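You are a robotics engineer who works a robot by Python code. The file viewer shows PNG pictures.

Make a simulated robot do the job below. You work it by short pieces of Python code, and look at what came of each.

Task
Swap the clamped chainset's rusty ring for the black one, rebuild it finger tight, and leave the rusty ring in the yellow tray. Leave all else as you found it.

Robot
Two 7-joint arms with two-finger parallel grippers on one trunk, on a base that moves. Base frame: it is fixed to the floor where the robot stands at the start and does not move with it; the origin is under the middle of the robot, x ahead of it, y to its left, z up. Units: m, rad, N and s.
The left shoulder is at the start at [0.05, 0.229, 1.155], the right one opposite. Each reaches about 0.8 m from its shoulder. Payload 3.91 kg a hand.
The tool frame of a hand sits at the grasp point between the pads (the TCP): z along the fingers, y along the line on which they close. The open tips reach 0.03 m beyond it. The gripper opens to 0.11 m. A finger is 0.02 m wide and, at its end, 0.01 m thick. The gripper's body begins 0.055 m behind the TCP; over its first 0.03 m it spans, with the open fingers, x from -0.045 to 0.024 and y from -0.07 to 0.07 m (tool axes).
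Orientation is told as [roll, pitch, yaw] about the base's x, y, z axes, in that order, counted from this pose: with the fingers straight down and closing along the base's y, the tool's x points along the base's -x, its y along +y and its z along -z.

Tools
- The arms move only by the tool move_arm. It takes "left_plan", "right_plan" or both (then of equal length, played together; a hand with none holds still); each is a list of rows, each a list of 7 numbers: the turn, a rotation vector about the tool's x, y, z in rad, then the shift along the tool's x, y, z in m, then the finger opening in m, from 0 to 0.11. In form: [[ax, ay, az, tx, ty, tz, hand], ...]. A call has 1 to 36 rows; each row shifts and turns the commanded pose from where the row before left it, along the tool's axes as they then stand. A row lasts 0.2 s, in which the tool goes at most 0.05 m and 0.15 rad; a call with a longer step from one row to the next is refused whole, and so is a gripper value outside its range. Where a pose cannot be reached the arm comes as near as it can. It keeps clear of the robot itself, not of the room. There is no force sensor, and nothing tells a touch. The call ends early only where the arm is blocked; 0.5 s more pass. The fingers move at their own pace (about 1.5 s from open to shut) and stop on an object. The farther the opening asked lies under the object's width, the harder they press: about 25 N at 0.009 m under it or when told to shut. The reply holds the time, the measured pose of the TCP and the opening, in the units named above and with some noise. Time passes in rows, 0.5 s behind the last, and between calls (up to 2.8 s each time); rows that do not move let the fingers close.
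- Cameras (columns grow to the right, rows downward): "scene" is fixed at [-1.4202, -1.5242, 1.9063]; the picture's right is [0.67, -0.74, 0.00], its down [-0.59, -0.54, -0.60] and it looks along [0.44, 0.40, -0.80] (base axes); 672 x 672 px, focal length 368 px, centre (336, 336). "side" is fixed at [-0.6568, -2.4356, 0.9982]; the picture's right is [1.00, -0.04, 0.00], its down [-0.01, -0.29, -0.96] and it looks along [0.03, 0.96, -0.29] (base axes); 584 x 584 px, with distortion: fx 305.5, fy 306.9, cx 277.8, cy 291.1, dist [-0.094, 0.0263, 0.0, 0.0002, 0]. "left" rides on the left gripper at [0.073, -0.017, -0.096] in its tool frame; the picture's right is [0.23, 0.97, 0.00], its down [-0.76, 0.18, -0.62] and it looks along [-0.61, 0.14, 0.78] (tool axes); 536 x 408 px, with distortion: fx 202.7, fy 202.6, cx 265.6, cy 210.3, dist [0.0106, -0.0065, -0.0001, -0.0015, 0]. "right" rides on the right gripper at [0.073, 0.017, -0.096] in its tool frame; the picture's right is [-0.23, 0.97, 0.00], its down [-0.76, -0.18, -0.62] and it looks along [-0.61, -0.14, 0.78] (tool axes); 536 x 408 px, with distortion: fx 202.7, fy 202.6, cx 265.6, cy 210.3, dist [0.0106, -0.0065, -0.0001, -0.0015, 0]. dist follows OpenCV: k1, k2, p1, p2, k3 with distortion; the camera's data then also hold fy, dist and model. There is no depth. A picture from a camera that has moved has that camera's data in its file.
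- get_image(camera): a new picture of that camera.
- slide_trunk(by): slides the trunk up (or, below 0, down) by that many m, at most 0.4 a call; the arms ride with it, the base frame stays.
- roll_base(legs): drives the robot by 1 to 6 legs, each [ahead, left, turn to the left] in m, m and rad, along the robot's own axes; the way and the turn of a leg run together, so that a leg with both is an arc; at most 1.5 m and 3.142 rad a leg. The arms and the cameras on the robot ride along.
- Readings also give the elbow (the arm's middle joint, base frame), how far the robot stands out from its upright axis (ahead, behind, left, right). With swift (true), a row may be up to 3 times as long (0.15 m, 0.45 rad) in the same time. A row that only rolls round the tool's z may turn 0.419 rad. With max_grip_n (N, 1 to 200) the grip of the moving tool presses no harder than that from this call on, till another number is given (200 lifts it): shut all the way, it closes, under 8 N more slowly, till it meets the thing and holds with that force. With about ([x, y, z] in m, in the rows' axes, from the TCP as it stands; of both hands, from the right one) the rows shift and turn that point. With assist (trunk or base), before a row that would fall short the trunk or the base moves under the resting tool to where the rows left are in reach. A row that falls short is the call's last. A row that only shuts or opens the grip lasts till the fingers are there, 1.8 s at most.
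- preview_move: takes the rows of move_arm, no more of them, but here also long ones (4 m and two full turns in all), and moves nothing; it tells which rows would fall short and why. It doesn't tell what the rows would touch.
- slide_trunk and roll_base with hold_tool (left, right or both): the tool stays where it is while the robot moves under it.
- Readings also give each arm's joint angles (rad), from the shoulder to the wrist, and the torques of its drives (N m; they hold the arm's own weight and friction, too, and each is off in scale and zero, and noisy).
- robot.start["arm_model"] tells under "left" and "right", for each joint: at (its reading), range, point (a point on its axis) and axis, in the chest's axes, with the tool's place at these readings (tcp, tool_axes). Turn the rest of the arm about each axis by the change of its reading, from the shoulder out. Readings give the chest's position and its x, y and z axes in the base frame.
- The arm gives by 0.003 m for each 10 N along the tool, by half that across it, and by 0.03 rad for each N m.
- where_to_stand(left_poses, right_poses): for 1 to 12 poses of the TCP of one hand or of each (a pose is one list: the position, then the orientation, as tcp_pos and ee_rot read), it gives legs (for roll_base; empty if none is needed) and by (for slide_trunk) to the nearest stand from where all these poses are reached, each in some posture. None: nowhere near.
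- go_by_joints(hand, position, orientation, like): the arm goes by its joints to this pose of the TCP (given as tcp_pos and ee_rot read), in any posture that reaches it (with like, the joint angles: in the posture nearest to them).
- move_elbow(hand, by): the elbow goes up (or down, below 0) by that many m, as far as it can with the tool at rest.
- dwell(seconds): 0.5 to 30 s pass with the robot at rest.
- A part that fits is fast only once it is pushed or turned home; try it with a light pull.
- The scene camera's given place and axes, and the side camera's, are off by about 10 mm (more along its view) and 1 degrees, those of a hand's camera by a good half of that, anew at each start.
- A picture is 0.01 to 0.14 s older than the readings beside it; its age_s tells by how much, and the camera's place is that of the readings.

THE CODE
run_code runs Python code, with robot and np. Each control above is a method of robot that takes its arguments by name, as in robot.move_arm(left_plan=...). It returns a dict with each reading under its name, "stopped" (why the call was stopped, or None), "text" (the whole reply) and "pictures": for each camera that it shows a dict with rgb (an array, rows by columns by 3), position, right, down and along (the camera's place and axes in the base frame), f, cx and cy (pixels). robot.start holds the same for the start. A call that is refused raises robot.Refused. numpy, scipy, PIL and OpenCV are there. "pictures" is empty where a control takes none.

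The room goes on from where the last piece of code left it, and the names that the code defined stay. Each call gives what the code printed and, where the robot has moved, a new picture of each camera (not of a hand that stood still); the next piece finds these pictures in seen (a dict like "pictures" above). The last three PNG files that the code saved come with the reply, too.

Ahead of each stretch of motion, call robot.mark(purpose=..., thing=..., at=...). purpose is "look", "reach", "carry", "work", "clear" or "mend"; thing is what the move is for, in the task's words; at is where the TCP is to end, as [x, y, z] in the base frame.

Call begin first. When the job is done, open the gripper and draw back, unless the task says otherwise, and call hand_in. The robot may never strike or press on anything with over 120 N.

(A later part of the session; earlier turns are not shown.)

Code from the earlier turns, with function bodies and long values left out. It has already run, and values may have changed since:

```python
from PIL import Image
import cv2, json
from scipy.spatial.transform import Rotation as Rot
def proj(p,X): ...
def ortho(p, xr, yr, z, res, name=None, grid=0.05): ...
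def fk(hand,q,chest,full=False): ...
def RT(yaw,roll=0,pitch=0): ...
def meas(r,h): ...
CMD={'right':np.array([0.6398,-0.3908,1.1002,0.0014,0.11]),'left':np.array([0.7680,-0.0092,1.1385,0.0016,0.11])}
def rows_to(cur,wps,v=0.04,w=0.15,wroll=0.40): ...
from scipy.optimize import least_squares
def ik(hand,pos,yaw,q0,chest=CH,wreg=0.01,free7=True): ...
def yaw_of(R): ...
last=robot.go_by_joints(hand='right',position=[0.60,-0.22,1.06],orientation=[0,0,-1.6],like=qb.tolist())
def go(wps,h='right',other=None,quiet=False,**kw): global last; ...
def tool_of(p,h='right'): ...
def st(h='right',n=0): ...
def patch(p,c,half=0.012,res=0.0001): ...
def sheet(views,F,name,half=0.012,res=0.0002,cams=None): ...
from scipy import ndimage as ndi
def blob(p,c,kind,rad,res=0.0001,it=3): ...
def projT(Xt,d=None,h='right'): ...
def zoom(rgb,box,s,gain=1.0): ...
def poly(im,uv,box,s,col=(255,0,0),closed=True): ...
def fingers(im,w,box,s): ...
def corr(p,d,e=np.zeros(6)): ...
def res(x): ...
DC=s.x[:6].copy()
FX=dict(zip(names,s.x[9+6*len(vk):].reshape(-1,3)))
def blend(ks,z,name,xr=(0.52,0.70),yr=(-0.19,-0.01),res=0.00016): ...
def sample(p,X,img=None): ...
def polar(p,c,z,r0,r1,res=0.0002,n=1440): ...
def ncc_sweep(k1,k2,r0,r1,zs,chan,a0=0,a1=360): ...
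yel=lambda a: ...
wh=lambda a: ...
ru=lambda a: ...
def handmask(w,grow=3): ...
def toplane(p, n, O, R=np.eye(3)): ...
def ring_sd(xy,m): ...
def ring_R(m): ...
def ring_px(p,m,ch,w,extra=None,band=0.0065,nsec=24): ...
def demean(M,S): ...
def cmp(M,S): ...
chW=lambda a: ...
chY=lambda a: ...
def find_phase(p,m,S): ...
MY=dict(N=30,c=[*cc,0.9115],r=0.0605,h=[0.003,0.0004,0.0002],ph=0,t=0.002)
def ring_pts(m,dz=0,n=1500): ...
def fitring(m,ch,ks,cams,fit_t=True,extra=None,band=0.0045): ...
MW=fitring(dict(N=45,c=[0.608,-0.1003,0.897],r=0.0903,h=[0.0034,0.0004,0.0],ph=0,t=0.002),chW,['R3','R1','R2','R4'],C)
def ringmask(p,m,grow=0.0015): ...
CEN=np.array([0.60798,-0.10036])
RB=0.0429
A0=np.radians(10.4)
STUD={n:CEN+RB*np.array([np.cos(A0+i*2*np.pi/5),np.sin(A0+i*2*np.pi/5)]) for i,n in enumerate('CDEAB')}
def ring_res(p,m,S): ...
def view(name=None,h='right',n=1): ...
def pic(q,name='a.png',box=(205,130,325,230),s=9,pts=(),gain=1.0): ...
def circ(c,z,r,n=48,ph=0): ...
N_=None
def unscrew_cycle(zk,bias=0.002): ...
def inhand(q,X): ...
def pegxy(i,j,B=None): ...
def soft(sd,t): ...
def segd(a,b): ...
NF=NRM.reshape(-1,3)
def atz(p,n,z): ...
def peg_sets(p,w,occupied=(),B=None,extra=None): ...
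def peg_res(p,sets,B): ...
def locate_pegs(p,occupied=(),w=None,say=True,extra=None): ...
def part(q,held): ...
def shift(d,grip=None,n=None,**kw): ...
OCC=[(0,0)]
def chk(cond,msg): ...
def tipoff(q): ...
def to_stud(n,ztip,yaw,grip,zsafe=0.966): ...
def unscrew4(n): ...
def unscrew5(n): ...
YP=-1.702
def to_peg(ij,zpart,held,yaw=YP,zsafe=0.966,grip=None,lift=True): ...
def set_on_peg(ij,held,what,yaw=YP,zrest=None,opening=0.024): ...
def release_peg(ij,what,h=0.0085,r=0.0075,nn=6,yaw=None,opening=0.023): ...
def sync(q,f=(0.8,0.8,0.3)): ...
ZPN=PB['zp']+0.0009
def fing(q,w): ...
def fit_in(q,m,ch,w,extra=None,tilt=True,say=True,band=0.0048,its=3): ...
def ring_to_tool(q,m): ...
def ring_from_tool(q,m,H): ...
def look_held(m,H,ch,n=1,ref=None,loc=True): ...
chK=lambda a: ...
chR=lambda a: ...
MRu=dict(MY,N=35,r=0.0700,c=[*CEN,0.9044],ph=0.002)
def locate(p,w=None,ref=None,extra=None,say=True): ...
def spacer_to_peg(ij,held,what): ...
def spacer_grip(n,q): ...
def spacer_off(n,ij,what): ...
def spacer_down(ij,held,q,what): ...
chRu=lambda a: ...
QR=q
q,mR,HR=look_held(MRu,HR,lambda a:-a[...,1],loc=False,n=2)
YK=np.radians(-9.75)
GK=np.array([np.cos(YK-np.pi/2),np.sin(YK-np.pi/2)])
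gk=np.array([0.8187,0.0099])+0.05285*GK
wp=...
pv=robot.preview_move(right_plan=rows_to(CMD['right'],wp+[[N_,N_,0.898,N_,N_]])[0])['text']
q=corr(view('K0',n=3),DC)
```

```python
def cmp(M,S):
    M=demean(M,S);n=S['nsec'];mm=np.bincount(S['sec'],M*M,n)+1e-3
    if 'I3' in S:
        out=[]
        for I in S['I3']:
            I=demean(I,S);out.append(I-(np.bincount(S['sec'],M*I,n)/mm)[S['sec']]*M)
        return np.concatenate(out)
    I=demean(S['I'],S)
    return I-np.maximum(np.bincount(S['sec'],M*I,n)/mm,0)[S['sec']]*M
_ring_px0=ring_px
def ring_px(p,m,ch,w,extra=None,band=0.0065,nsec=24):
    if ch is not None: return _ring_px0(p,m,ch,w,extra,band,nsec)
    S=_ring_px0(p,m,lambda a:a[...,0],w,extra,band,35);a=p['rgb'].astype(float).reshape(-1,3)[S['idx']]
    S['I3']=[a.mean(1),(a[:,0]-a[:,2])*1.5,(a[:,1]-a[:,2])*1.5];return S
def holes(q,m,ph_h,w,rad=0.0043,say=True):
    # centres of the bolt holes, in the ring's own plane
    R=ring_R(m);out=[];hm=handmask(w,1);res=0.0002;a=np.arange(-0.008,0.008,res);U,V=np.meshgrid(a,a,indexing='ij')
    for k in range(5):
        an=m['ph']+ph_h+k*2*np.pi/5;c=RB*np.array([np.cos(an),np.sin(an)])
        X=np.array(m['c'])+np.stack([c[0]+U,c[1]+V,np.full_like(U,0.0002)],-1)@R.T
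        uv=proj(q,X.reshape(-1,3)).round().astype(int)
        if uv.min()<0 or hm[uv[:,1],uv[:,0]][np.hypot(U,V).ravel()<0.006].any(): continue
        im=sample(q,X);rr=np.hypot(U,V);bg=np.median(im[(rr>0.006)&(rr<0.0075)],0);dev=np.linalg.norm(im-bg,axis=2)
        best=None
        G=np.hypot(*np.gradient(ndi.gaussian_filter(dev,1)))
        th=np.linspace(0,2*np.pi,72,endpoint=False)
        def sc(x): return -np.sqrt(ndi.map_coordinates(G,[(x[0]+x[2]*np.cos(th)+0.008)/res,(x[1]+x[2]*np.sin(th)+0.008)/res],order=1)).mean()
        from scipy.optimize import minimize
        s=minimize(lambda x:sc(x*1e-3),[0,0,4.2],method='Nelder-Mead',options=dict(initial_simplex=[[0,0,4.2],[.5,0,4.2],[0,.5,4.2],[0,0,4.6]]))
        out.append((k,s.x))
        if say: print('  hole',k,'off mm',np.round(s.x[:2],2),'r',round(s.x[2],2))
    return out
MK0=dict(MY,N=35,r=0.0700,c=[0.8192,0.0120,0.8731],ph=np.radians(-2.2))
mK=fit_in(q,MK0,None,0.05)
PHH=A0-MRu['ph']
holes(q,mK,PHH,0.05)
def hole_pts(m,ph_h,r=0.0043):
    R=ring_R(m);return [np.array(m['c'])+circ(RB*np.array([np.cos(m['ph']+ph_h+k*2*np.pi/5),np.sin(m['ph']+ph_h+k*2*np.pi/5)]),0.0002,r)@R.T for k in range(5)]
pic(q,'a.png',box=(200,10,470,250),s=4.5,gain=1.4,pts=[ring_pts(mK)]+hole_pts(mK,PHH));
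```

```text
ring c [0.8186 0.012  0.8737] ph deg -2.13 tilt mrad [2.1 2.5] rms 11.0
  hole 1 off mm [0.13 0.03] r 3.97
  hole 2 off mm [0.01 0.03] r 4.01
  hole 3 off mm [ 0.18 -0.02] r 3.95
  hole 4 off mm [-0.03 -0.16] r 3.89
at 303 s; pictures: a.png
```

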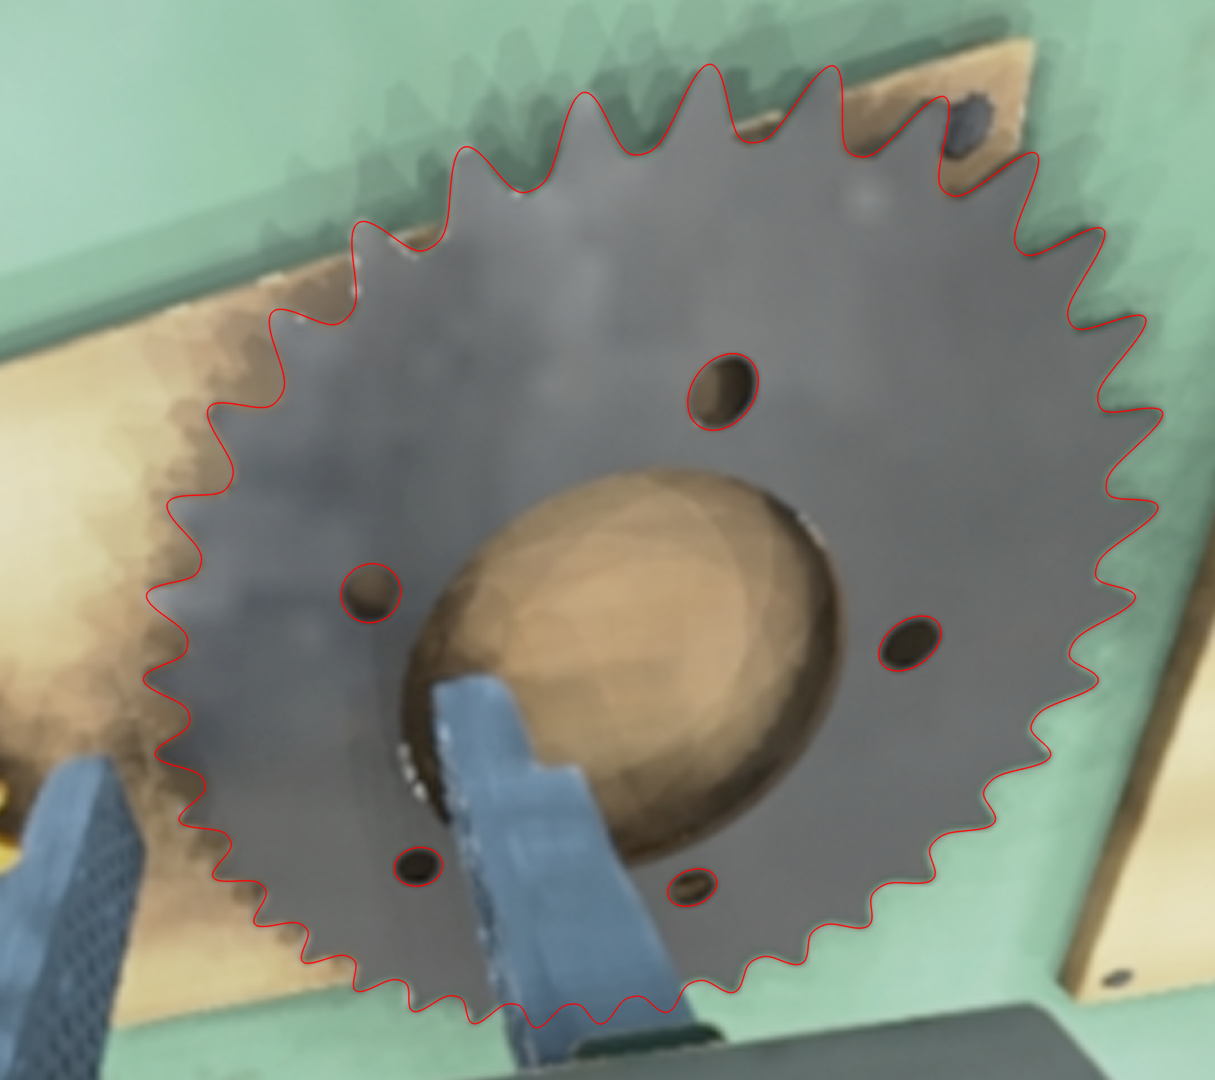

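```python
gk=np.array(mK['c'][:2])+0.05285*GK
tip=q['tcp']+q['Rt'][:,2]*0.03
d=np.r_[gk,mK['c'][2]-0.0047]-tip;print(d);d[:2]*=0.7
c=CMD['right']
go([[*(c[:3]+d),N_,0.048,{'n':2}],[N_,N_,N_,N_,0.0,{'n':1}]])
q=corr(view(n=2),DC);mK=fit_in(q,mK,None,last['right_grip_width']);HK=ring_to_tool(q,mK)
print(HK[0]*1e3,HR[0]*1e3,Rot.from_matrix(HK[1]).as_euler('zyx'),Rot.from_matrix(HR[1]).as_euler('zyx'))
```

```text
[ 0.0014  0.0001 -0.0104]
t 304.5 rows 3 cmd [ 0.8107 -0.0421  0.8986 -0.1702  0.    ] grip 0.0413 tcp [0.8097, -0.0396, 0.8991] [0.002, 0.0, -0.17] 
   q [1.503, -0.145, -1.716, 0.766, -1.52, 1.429, -2.058] tau [16.81, -0.18, 3.8, -0.43, 0.05, 0.01, -0.08]
ring c [0.8186 0.0112 0.8724] ph deg -1.75 tilt mrad [0.7 2.1] rms 12.4
[ 0.0735 52.746  25.3851] [ 0.724  52.1883 24.2854] [-3.0052 -0.0022  3.1399] [-2.9947  0.002  -3.1414]
at 305 s; pictures: scene, right, side
```

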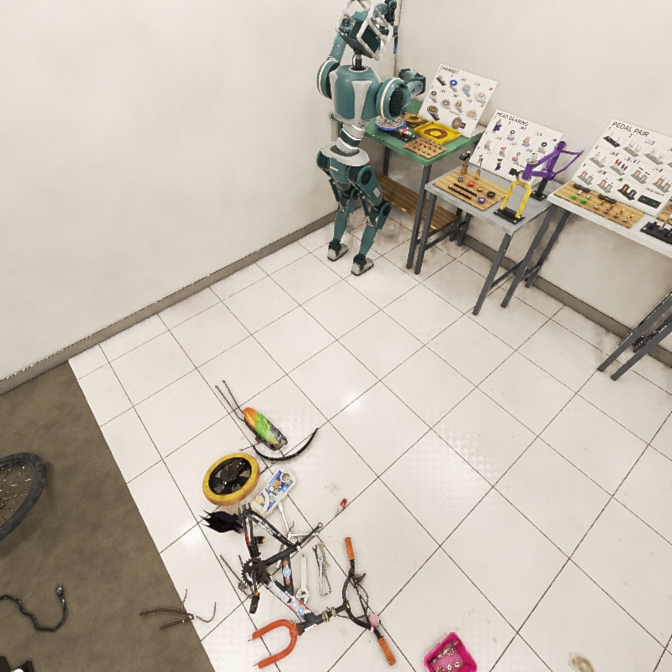

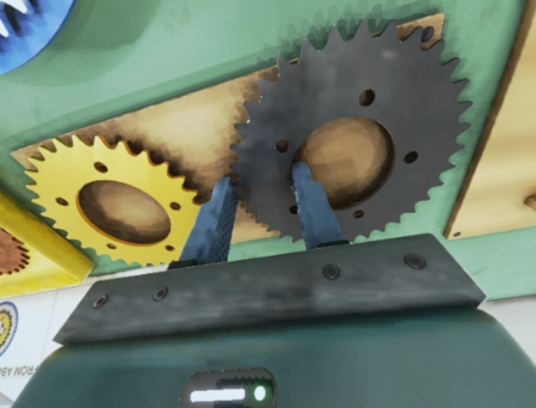

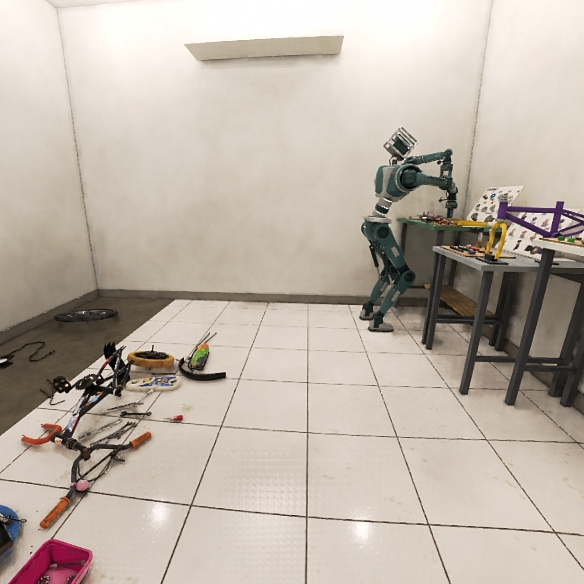

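```python
# clamp bolts as further fixed marks, taken from the located view at the rusty ring's grip
BOLT={}
for n in('red1','red2','pl1','pl2'):
    uv,c2,rr=blob(QR,FX[n],'b',0.0058);BOLT[n]=c2;print(n,(c2-FX[n])*1e3,rr)
def locate2(p,extra=None,say=True):
    w=p['r']['right_grip_width'];e=np.zeros(6)
    for it in range(2):
        q=corr(p,DC,e);S=ring_px(q,MW,chW,w,extra=extra,band=0.0045);ob=[]
        for n,X in BOLT.items():
            u=proj(q,X).round().astype(int)
            if 10<u[0]<526 and 10<u[1]<240 and not (handmask(w,8)|ndi.binary_dilation(extra,iterations=6))[u[1],u[0]]: ob.append((X,blob(q,X,'b',0.0058)[0]))
        def f(x):
            q=corr(p,DC,x);return np.concatenate([ring_res(q,MW,S)/25,x/np.array([.0006]*3+[.002]*3)]+[(proj(q,X)-uv)/0.08 for X,uv in ob])
        s=least_squares(f,e,x_scale=1e-3,loss='soft_l1');e=s.x
    q=corr(p,DC,e);q['e']=e;q['tip']=q['tcp']+q['Rt'][:,2]*0.03;q['rot']=Rot.from_matrix(q['Rt']@RT(p['cmd'][3]).T).as_rotvec()
    if say: print('tip',q['tip'],'e',np.round(e*1e3,1),len(S['I']),'bolts',np.round(s.fun[-2*len(ob):]*0.08,2),'tip-cmd mm',np.round((q['tip']+[0,0,.03]-p['cmd'][:3])*1e3,1),'rot',np.round(q['rot']*1e3,1))
    return q
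def look_held(m,H,ch,n=2,loc=True):
    p=view(n=n);q=corr(p,DC);w=last['right_grip_width']
    m1=fit_in(q,ring_from_tool(q,m,H),ch,w,say=False);H1=ring_to_tool(q,m1)
    if loc: q=locate2(p,extra=ringmask(q,m1,0.003))
    m1=ring_from_tool(q,m1,H1)
    print('ring c',np.array(m1['c']),'ph deg',round(np.degrees(m1['ph']),2),'tilt mrad',np.round(np.array(m1['tilt'])*1e3,1),'rms',round(m1['rms'],1),'slip mm',np.round((H1[0]-H[0])*1e3,2))
    return q,m1,H1
def hole_err(m,ph_h):
    E=[(h.mean(0)[:2]-STUD[n])*1e3 for h,n in zip(hole_pts(m,ph_h),'CDEAB')];print('hole-stud mm',np.round(E,1).tolist());return np.array(E)
yk=YK+(MRu['ph']-mK['ph'])
t_=np.r_[CEN,0.9325]-RT(yk)@HK[0];print(yk,t_)
robot.mark(purpose='carry',thing='black ring onto the studs',at=[t_[0],t_[1],0.930])
go([[N_,N_,0.908,N_,N_,{'n':2}],[0.805,-0.045,0.935,N_,N_,{'n':1}],[0.785,-0.055,0.962,YK+0.004,N_,{'n':1}],[t_[0]+0.012,t_[1]+0.006,0.968,yk,N_,{'v':0.035}],[t_[0],t_[1],0.965,yk,N_,{'n':1}],[*t_,yk,N_,{'n':2}]])
q,mK,HK=look_held(MK0,HK,None);E=hole_err(mK,PHH)
pic(q,'a.png',box=(200,10,470,250),s=4.5,gain=1.3,pts=hole_pts(mK,PHH)+[circ(STUD[n],0.9228,0.003) for n in 'ABCDE']);
```

```text
red1 [-0.1257 -0.1442  0.    ] 0.005494407120488134
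red2 [ 0.0187 -0.1756  0.    ] 0.00532464661385056
pl1 [-0.0126 -0.4014  0.    ] 0.005539410891793226
pl2 [-11.1297   2.7476   0.    ] 0.005989716793954039
-0.13761319090888127 [ 0.6008 -0.1526  0.9579]
t 307.4 rows 13 cmd [ 0.6008 -0.1526  0.9579 -0.1376  0.    ] grip 0.0412 tcp [0.6011, -0.1502, 0.9584] [-0.001, 0.002, -0.133] 
   q [1.67, 0.466, -1.693, 2.089, -1.529, 1.459, -1.391] tau [12.07, 0.07, 5.44, 0.01, -0.02, -0.11, 0.0]
tip [ 0.6009 -0.151   0.9282] e [ 0.2 -0.6 -0.4 -3.4  0.1 -0.1] 4054 bolts [ 0.01 -0.18 -0.02 -0.1  -1.88  2.78] tip-cmd mm [0.1 1.6 0.4] rot [-4.8  2.9  3.4]
ring c [ 0.6077 -0.099   0.9326] ph deg 0.19 tilt mrad [1.5 6.4] rms 23.3 slip mm [ 0.19 -0.26  0.02]
hole-stud mm [[-0.3, 1.5], [-0.4, 1.4], [-0.3, 1.3], [-0.3, 1.4], [-0.3, 1.4]]
at 307 s; pictures: scene, right, side, a.png
```

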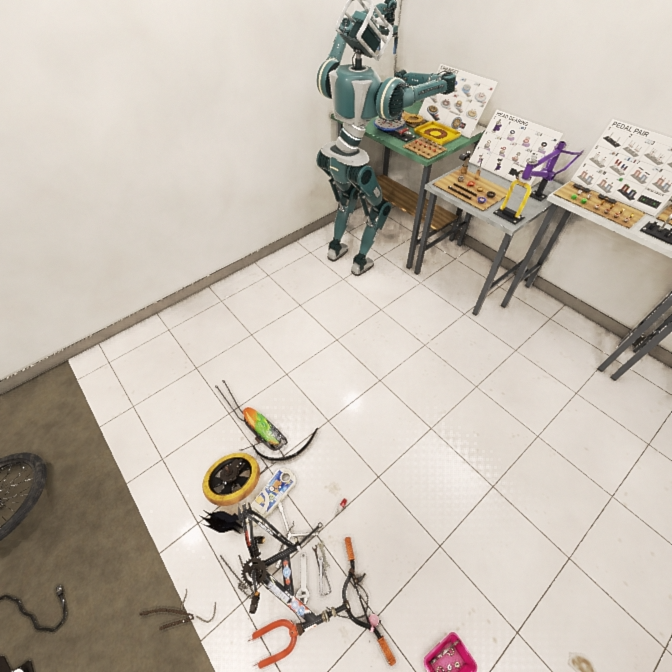

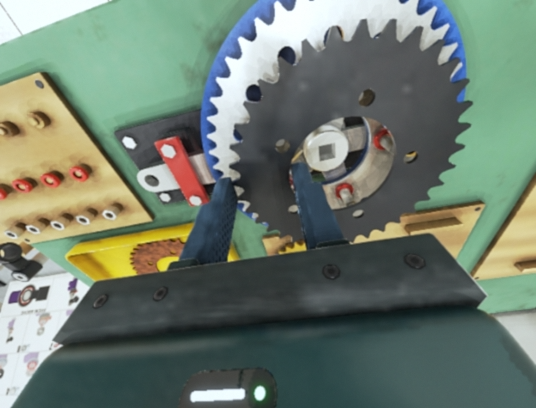

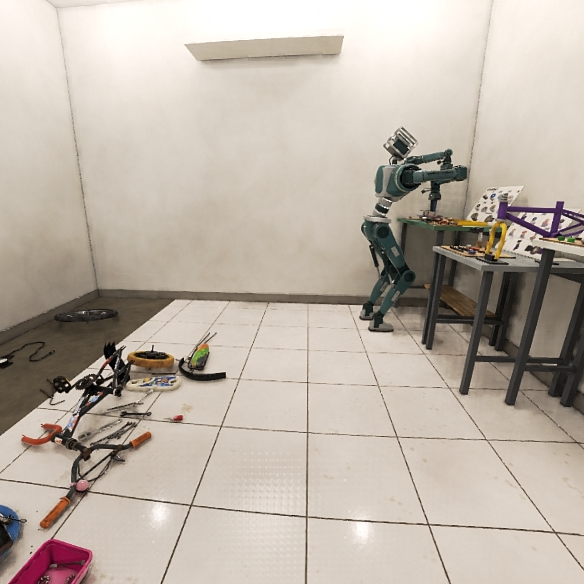

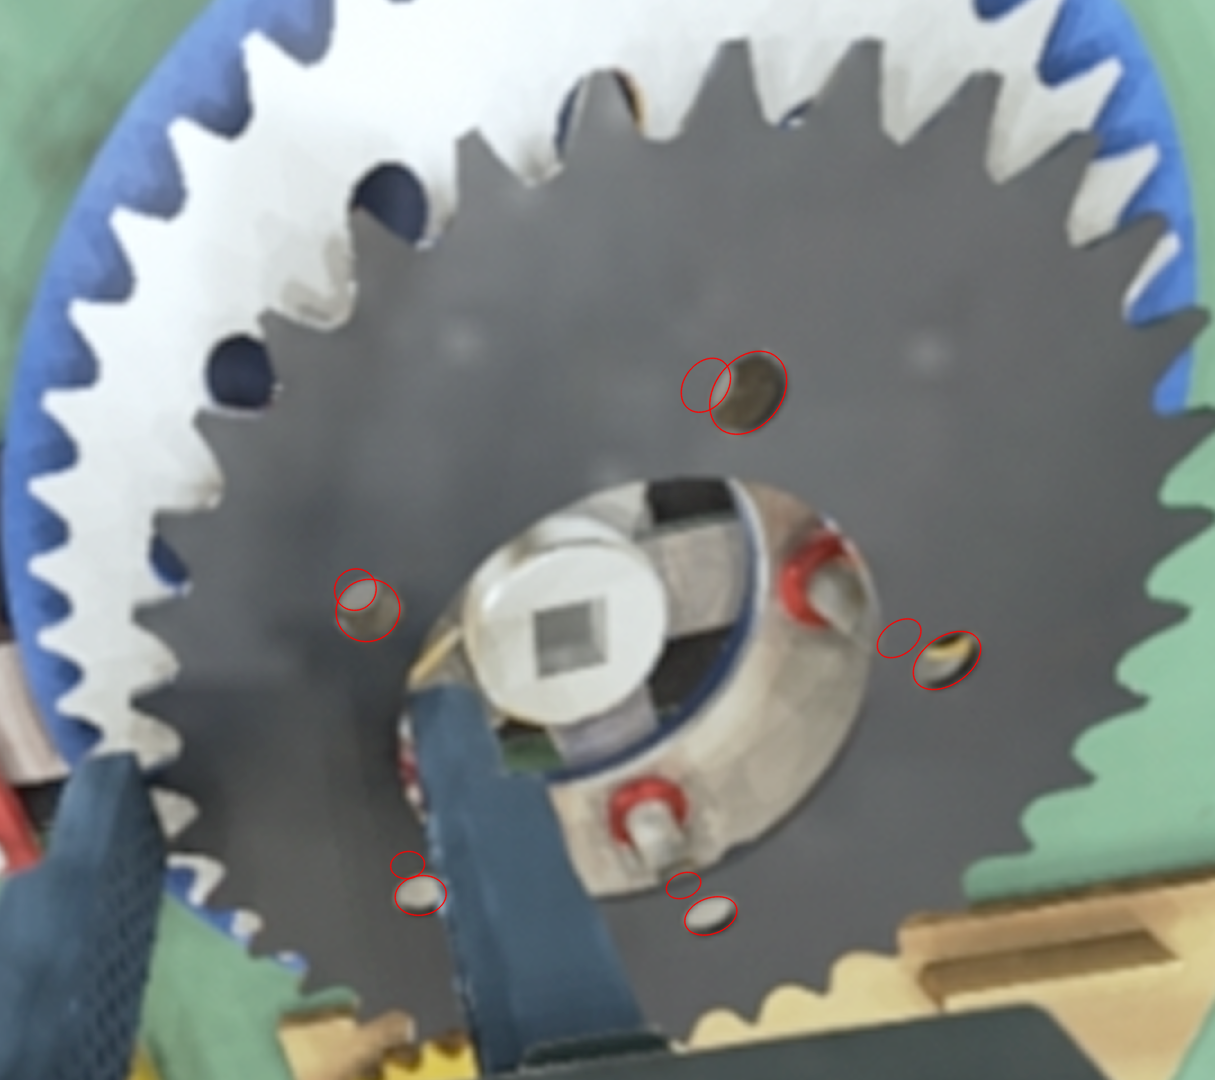

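```python
BOLT.pop('pl2')
shift([0.0002,-0.0011,0.9270-mK['c'][2]],n=2)
q,mK,HK=look_held(MK0,HK,None);E=hole_err(mK,PHH);holes(q,mK,PHH,0.0412)
pic(q,'a.png',box=(255,70,435,235),s=6.5,gain=1.3,pts=hole_pts(mK,PHH)+[circ(STUD[n],0.9228,0.003) for n in 'ABCDE']);
```

```text
t 308.3 rows 2 cmd [ 0.601  -0.1537  0.9523 -0.1376  0.    ] grip 0.0412 tcp [0.6, -0.1524, 0.9519] [-0.001, 0.003, -0.133] 
   q [1.66, 0.471, -1.703, 2.093, -1.545, 1.452, -1.393] tau [12.25, -0.5, 5.27, -0.84, -0.06, -0.11, -0.05]
tip [ 0.6006 -0.1528  0.9226] e [ 0.7 -0.1 -0.4 -1.8 -0.2 -2. ] 4546 bolts [ 0.02 -0.07 -0.06 -0.08] tip-cmd mm [-0.4  0.9  0.3] rot [-3.5  1.9  3. ]
ring c [ 0.6073 -0.1007  0.9271] ph deg 0.16 tilt mrad [0.8 5.4] rms 24.6 slip mm [ 0.06  0.07 -0.09]
hole-stud mm [[-0.7, -0.3], [-0.7, -0.3], [-0.7, -0.3], [-0.6, -0.3], [-0.6, -0.3]]
  hole 1 off mm [1.12 0.72] r 3.28
  hole 2 off mm [0.15 0.15] r 4.09
  hole 3 off mm [ 0.16 -0.03] r 4.23
at 308 s; pictures: scene, right, side, a.png
```

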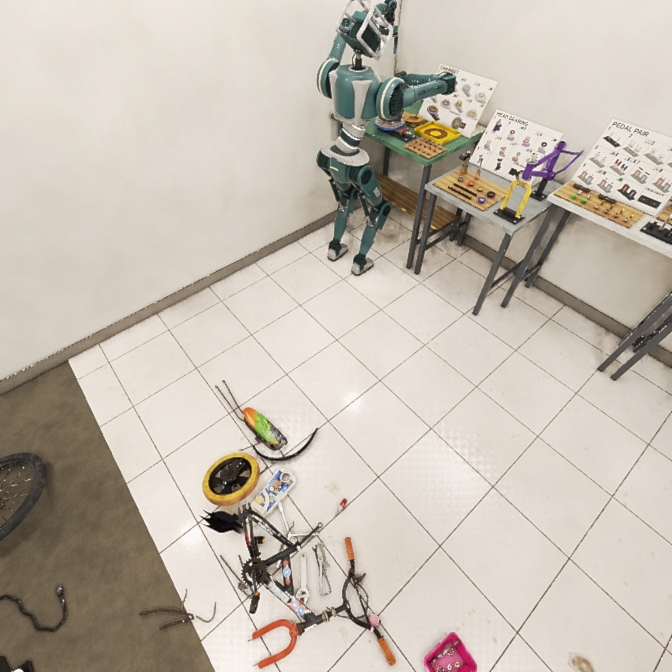

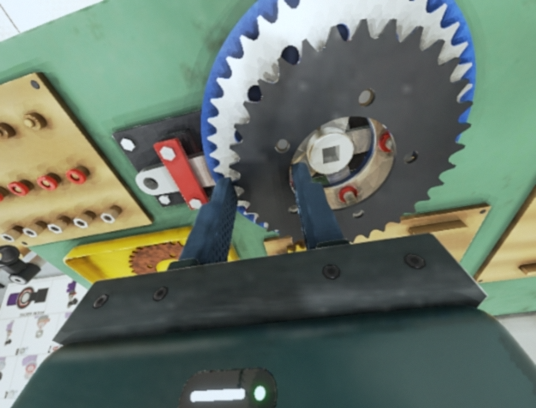

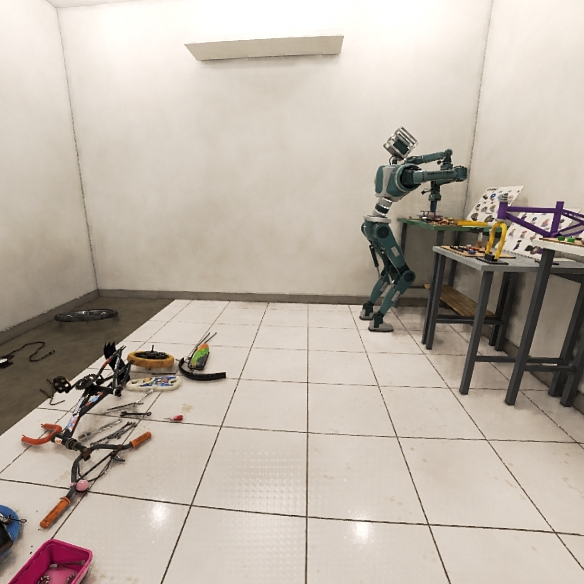

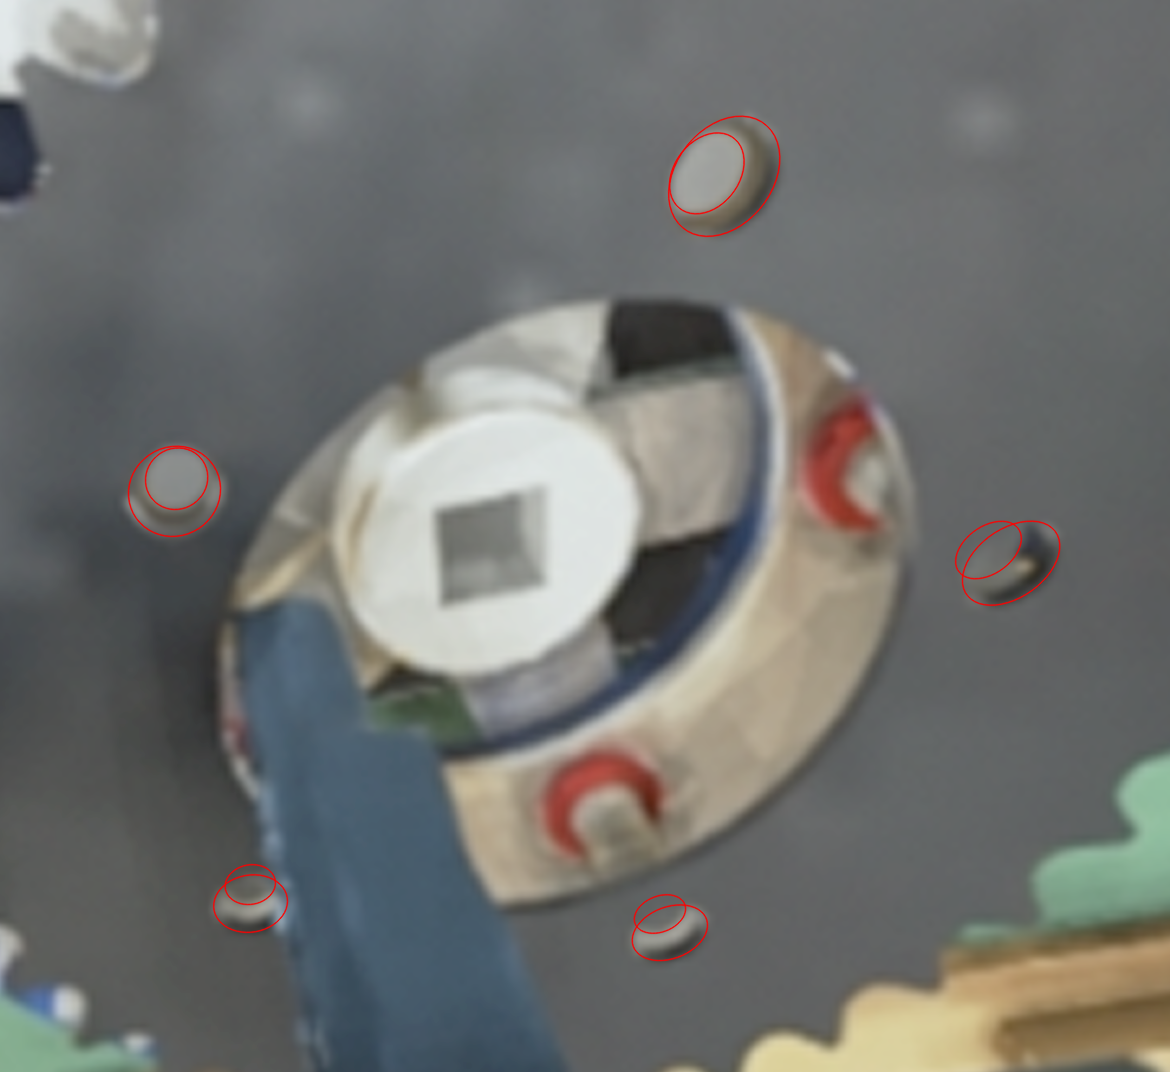

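```python
shift([0.0004,0.0001,-0.0065],n=4)
q,mK,HK=look_held(MK0,HK,None);E=hole_err(mK,PHH)
pic(q,'a.png',box=(255,70,435,235),s=5,gain=1.3);
```

```text
t 309.4 rows 4 cmd [ 0.6014 -0.1536  0.9458 -0.1376  0.    ] grip 0.0412 tcp [0.5996, -0.1525, 0.9457] [-0.001, 0.002, -0.133] 
   q [1.648, 0.468, -1.716, 2.089, -1.564, 1.442, -1.391] tau [12.22, 0.31, 5.55, -0.09, -0.03, -0.11, -0.02]
tip [ 0.601  -0.1526  0.9151] e [ 1.1 -0.2 -0.  -3.4 -1.6  0.3] 5468 bolts [-0.   -0.13 -0.02 -0.05] tip-cmd mm [-0.4  1.  -0.7] rot [-3.8  1.3  3.4]
ring c [ 0.6077 -0.1006  0.9198] ph deg 0.29 tilt mrad [4.  8.3] rms 26.0 slip mm [ 0.02 -0.15 -0.26]
hole-stud mm [[-0.3, -0.1], [-0.4, -0.2], [-0.3, -0.4], [-0.2, -0.3], [-0.1, -0.2]]
at 309 s; pictures: scene, right, side, a.png
```

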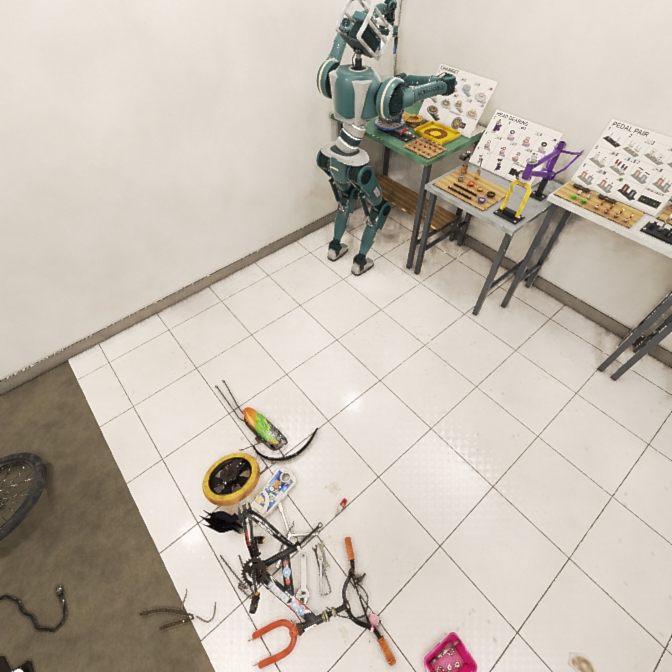

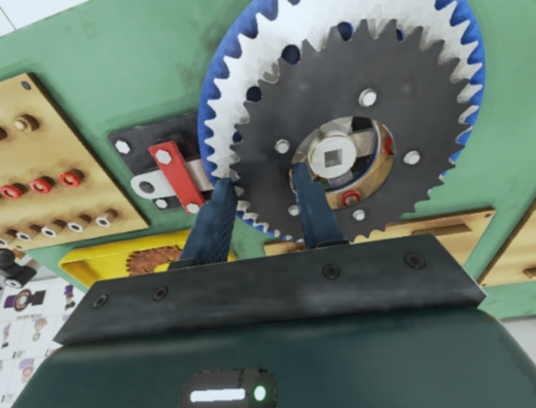

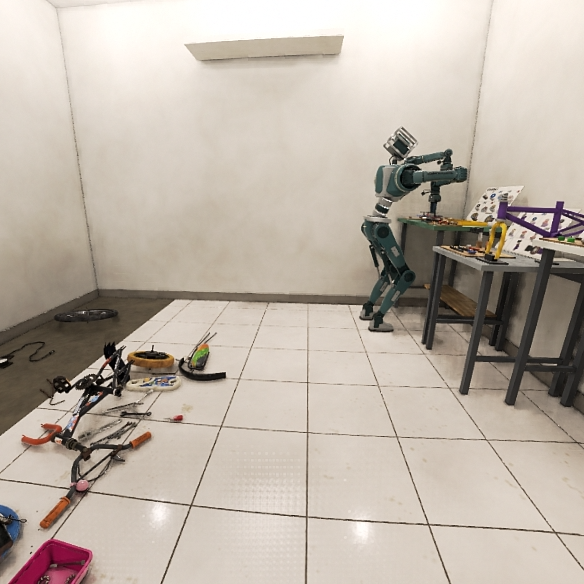

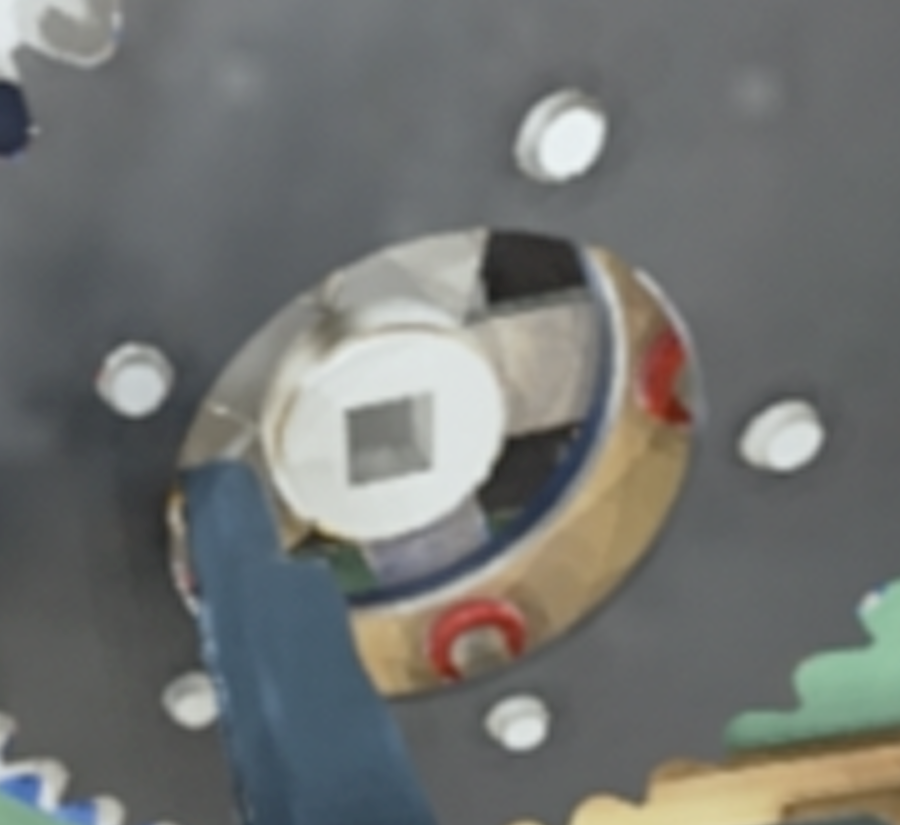

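```python
shift([0.0001,0.0001,0.9036-mK['c'][2]],n=6)
q,mK,HK=look_held(MK0,HK,None);E=hole_err(mK,PHH)
```

```text
t 310.9 rows 6 cmd [ 0.6015 -0.1535  0.9296 -0.1376  0.    ] grip 0.0412 tcp [0.6003, -0.1525, 0.9297] [0.001, 0.002, -0.133] 
   q [1.618, 0.466, -1.738, 2.086, -1.606, 1.421, -1.388] tau [12.25, -0.07, 5.46, 0.01, 0.0, 0.0, -0.06]
tip [ 0.6008 -0.1525  0.8997] e [ 0.8  0.3 -0.7 -4.3 -0.7 -1.2] 8164 bolts [ 0.06 -0.15 -0.02 -0.05] tip-cmd mm [-0.7  1.   0.1] rot [-2.1  1.1  2.8]
ring c [ 0.6076 -0.1005  0.9044] ph deg 0.28 tilt mrad [7.5 2.8] rms 22.7 slip mm [-0.08  0.04  0.15]
hole-stud mm [[-0.4, -0.0], [-0.5, -0.1], [-0.5, -0.2], [-0.3, -0.2], [-0.3, -0.1]]
at 311 s; pictures: scene, right, side
```

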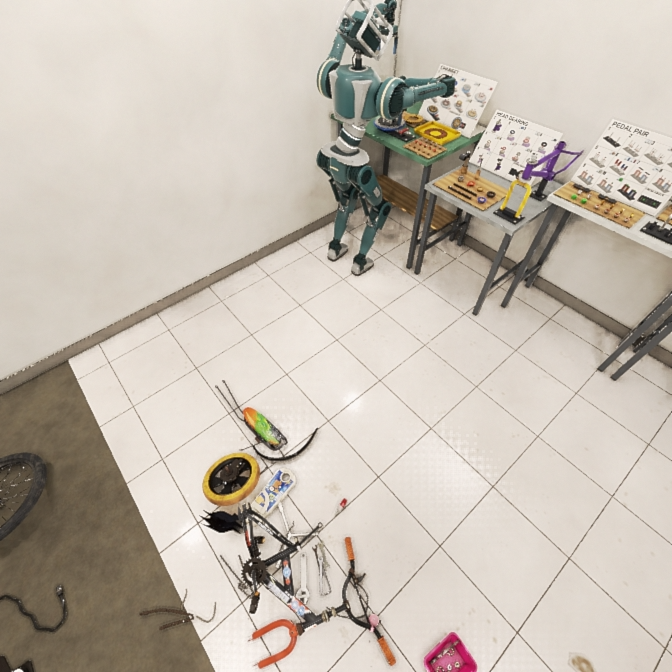

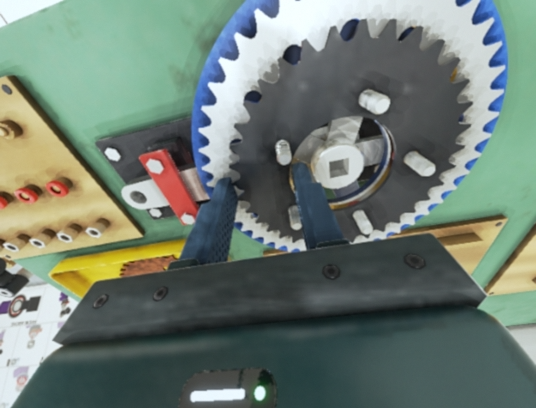

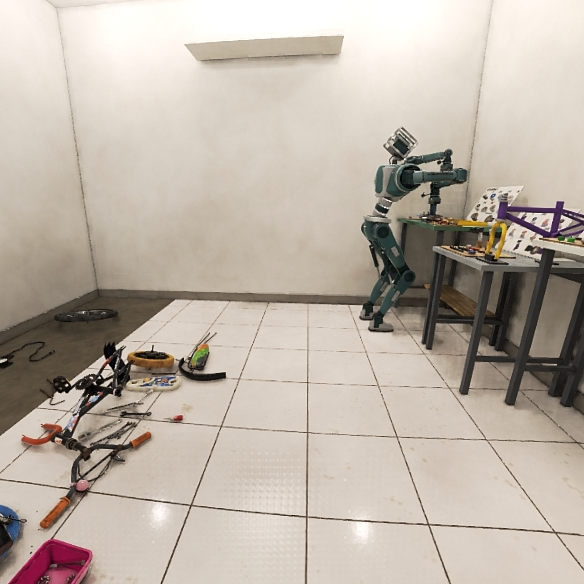

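```python
c=CMD['right'].copy()
go([[N_,N_,c[2]-0.0012,N_,N_,{'n':1}]])
robot.mark(purpose='clear',thing='black ring on the studs',at=[0.601,-0.153,0.962])
go([[N_,N_,N_,N_,0.046,{'n':1}],[N_,N_,0.940,N_,N_,{'n':1}],[N_,N_,0.963,N_,N_,{'n':1}]])
q=locate(view(n=2));mK=fit_in(q,dict(MK0,c=[*CEN,0.9044],ph=0.003),None,0.046)
pic(q,'a.png',box=(190,10,470,250),s=4,gain=1.3);
```

```text
t 311.3 rows 1 cmd [ 0.6015 -0.1535  0.9284 -0.1376  0.    ] grip 0.0412 tcp [0.6003, -0.1524, 0.9295] [0.005, 0.001, -0.133] 
   q [1.618, 0.466, -1.738, 2.087, -1.607, 1.419, -1.388] tau [11.17, -0.13, 4.62, -0.15, -0.07, -0.12, -0.05]
t 312.8 rows 3 cmd [ 0.6015 -0.1535  0.963  -0.1376  0.046 ] grip 0.0465 tcp [0.5997, -0.1512, 0.9636] [0.005, 0.002, -0.133] 
   q [1.707, 0.471, -1.698, 2.094, -1.497, 1.45, -1.396] tau [12.59, -0.61, 5.42, -0.95, 0.08, 0.06, -0.1]
tip [ 0.6006 -0.1522  0.9324] e [ 0.3 -0.5 -0.4 -1.1 -2.5 -1.2] rms 11.6 6940 tip-cmd mm [-0.9  1.3 -0.6] rot [-0.4 -0.1  3.5]
ring c [ 0.6077 -0.1003  0.9042] ph deg 0.31 tilt mrad [9.3 0.1] rms 22.5
at 313 s; pictures: scene, right, side, a.png
```

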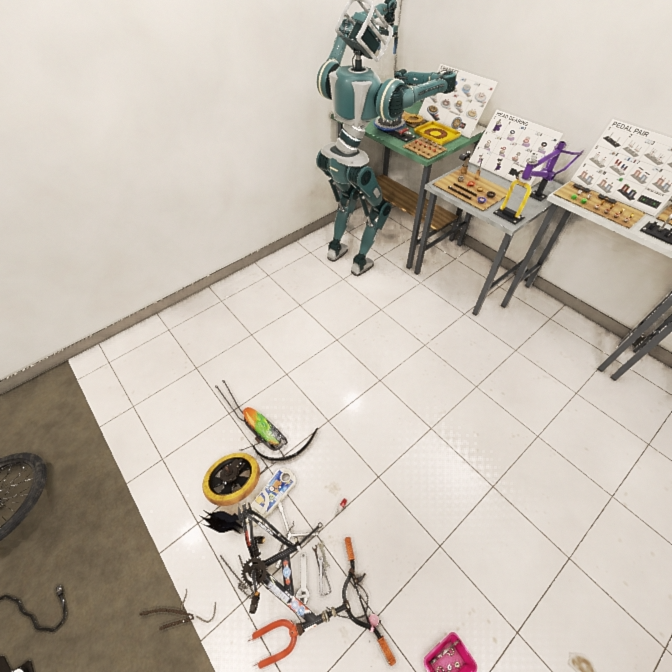

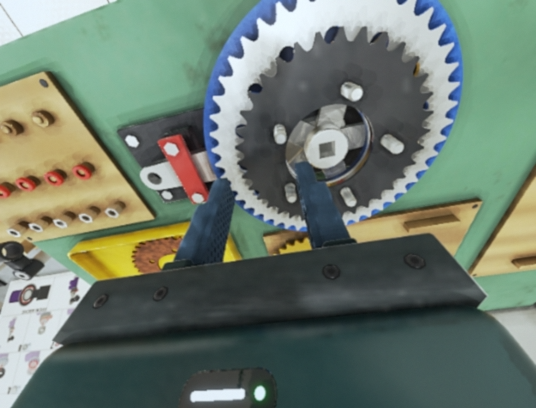

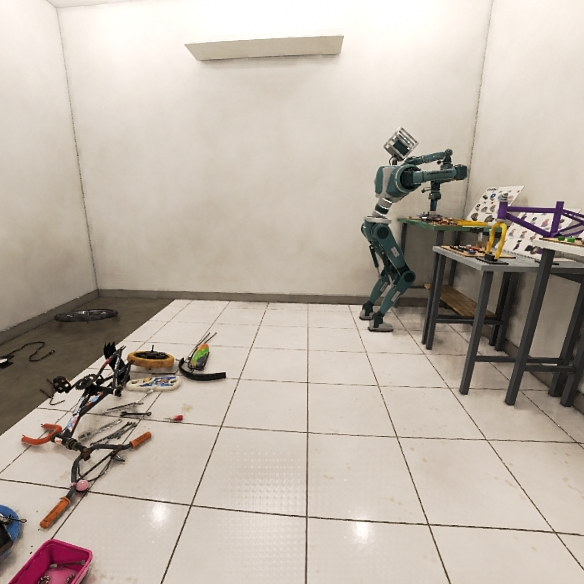

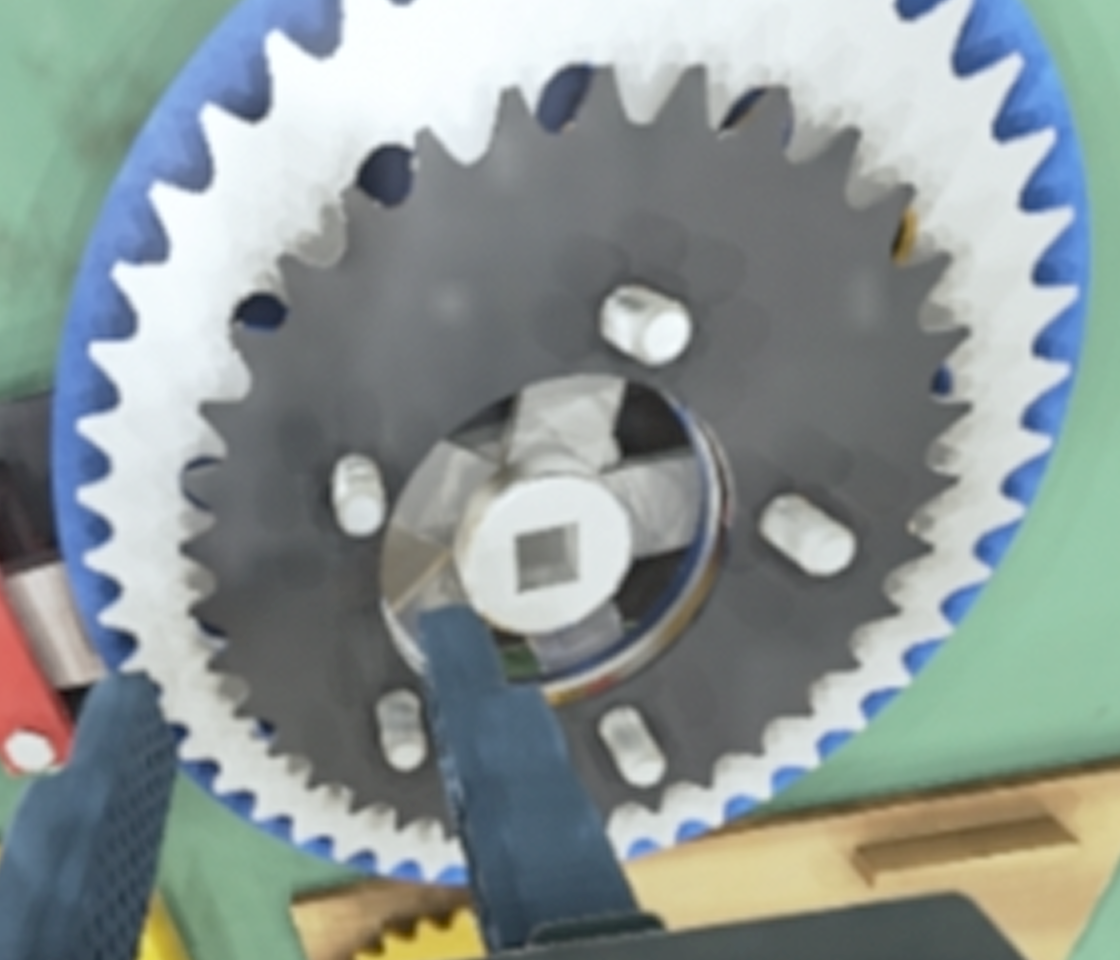

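```python
def fit_spacer(q,X,w,say=True):
    # X: centre of the underside; its height stays, x and y are fitted
    X=np.array(X,float);a3=q['rgb'].astype(float).reshape(-1,3);red=(a3[:,0]-a3[:,1])/(a3[:,0]+a3[:,1]+15)*400
    hm=np.zeros((408,536),'u1')
    for sg in(-1,1):
        pts=np.array([[x,sg*(w/2+y),z] for x in(-.0105,.0105) for y in(0,0.012) for z in(0.0305,-0.03)])
        cv2.fillConvexPoly(hm,cv2.convexHull(projT(pts).round().astype(np.int32)),1)
    hm=ndi.binary_dilation(hm,iterations=1).ravel()
    for it in range(2):
        a,t=atz(q,NF,X[2]+0.0005);b,_=atz(q,NF,X[2]+0.0035);sd=segd(a-X[:2],b-X[:2])-0.0079
        idx=np.nonzero((np.abs(sd)<0.0021)&(t>0)&~hm)[0];a,b,t=a[idx],b[idx],t[idx];I=red[idx]
        def f(x):
            A=soft(segd(a-x[:2],b-x[:2])-x[2],t);dd=(a-x[:2])*100;M=np.stack([A,1-A,A*dd[:,0],A*dd[:,1],(1-A)*dd[:,0],(1-A)*dd[:,1]],1)
            return np.r_[(I-M@np.linalg.lstsq(M,I,rcond=None)[0])/10,(x[2]-0.0079)/0.0002]
        s=least_squares(f,np.r_[X[:2],0.0079],x_scale=1e-3,loss='soft_l1');X[:2]=s.x[:2]
    if say: print('  spacer',X,'r',round(s.x[2]*1e3,2),'rms',round(np.std(s.fun)*10,1),len(idx))
    return X
def to_peg_empty(ij,ztip,yaw,grip,zsafe=0.964):
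    c=CMD['right'].copy();xy=pegxy(*ij);y0=c[3];f=lambda a:y0+(yaw-y0)*a;z=ztip+0.03;a=(c[1]+0.275)/(c[1]-xy[1])
    w=[[N_,N_,zsafe,N_,N_,{'n':1 if zsafe-c[2]<0.03 else 2}]] if c[2]<zsafe-0.004 else []
    w+=[[*(c[:2]+(xy-c[:2])*a),zsafe-0.002,f(a),grip,{'v':0.04}],[*xy,z+0.014,yaw,grip,{'v':0.035}],[*xy,z,yaw,grip,{'n':2}]]
    go(w,quiet=True)
def spacer_pick(ij,what):
    robot.mark(purpose='reach',thing=what,at=[*pegxy(*ij),0.895])
    to_peg_empty(ij,0.8720,YP,0.025)
    q=locate_pegs(view(),OCC);X=fit_spacer(q,np.r_[pegxy(*ij),ZPN],0.025);print('  off peg',(X[:2]-pegxy(*ij))*1e3)
    im0=pic(q,None,box=(235,150,295,210),s=7,gain=1.3,pts=[circ(X[:2],X[2]+0.0035,0.0079),circ(X[:2],X[2]+0.0005,0.0079)])
    d=X+[0,0,-0.0001]-q['tip'];chk(np.abs(d[:2]).max()<0.003,'off');d[:2]*=0.65;c=CMD['right']
    go([[*(c[:3]+d),N_,0.022,{'n':2}],[N_,N_,N_,N_,0.0,{'n':1}]],quiet=True)
    q=locate_pegs(view(),OCC);held=inhand(q,X);w=last['right_grip_width'];h2=inhand(q,fit_spacer(q,X,w))
    print('held',held*1e3,h2*1e3,'grip',w);held[0]=(held[0]+h2[0])/2;held[1]=-0.00015;X=part(q,held)
    im1=pic(q,None,box=(235,150,295,210),s=7,gain=1.3,pts=[circ(X[:2],X[2]+0.0035,0.0079),circ(X[:2],X[2]+0.0005,0.0079)])
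    Image.fromarray(np.hstack([im0,im1])).save('a.png')
    chk(abs(w-0.0152)<0.0008 and held[2]<0.032,'spacer grip');OCC.remove(ij)
    return q,held
sync(q,(0.5,0.6,0.3))
q,held=spacer_pick((1,0),'first spacer')
```

```text
tip [ 0.5589 -0.3381  0.872 ] e [ 2.  -0.6 -0.4  3.4  1.4  0.4] rms 6.7 9 tip-cmd mm [ 0.5  0.5 -0. ] rot [ 6.7 -3.4  3.3]
  spacer [ 0.5593 -0.339   0.8646] r 8.03 rms 15.9 358
  off peg [ 0.8212 -0.3298]
tip [ 0.5587 -0.3387  0.8651] e [ 0.3 -0.2  0.8  1.2 -3.  -0.1] rms 7.6 9 tip-cmd mm [0.  0.5 0.6] rot [ 2.3 -4.2  4.5]
  spacer [ 0.5584 -0.3386  0.8646] r 7.72 rms 9.9 161
held [-0.2256  0.5941 30.4774] [-0.005  -0.3536 30.4744] grip 0.015
at 317 s; pictures: scene, right, side, a.png
```

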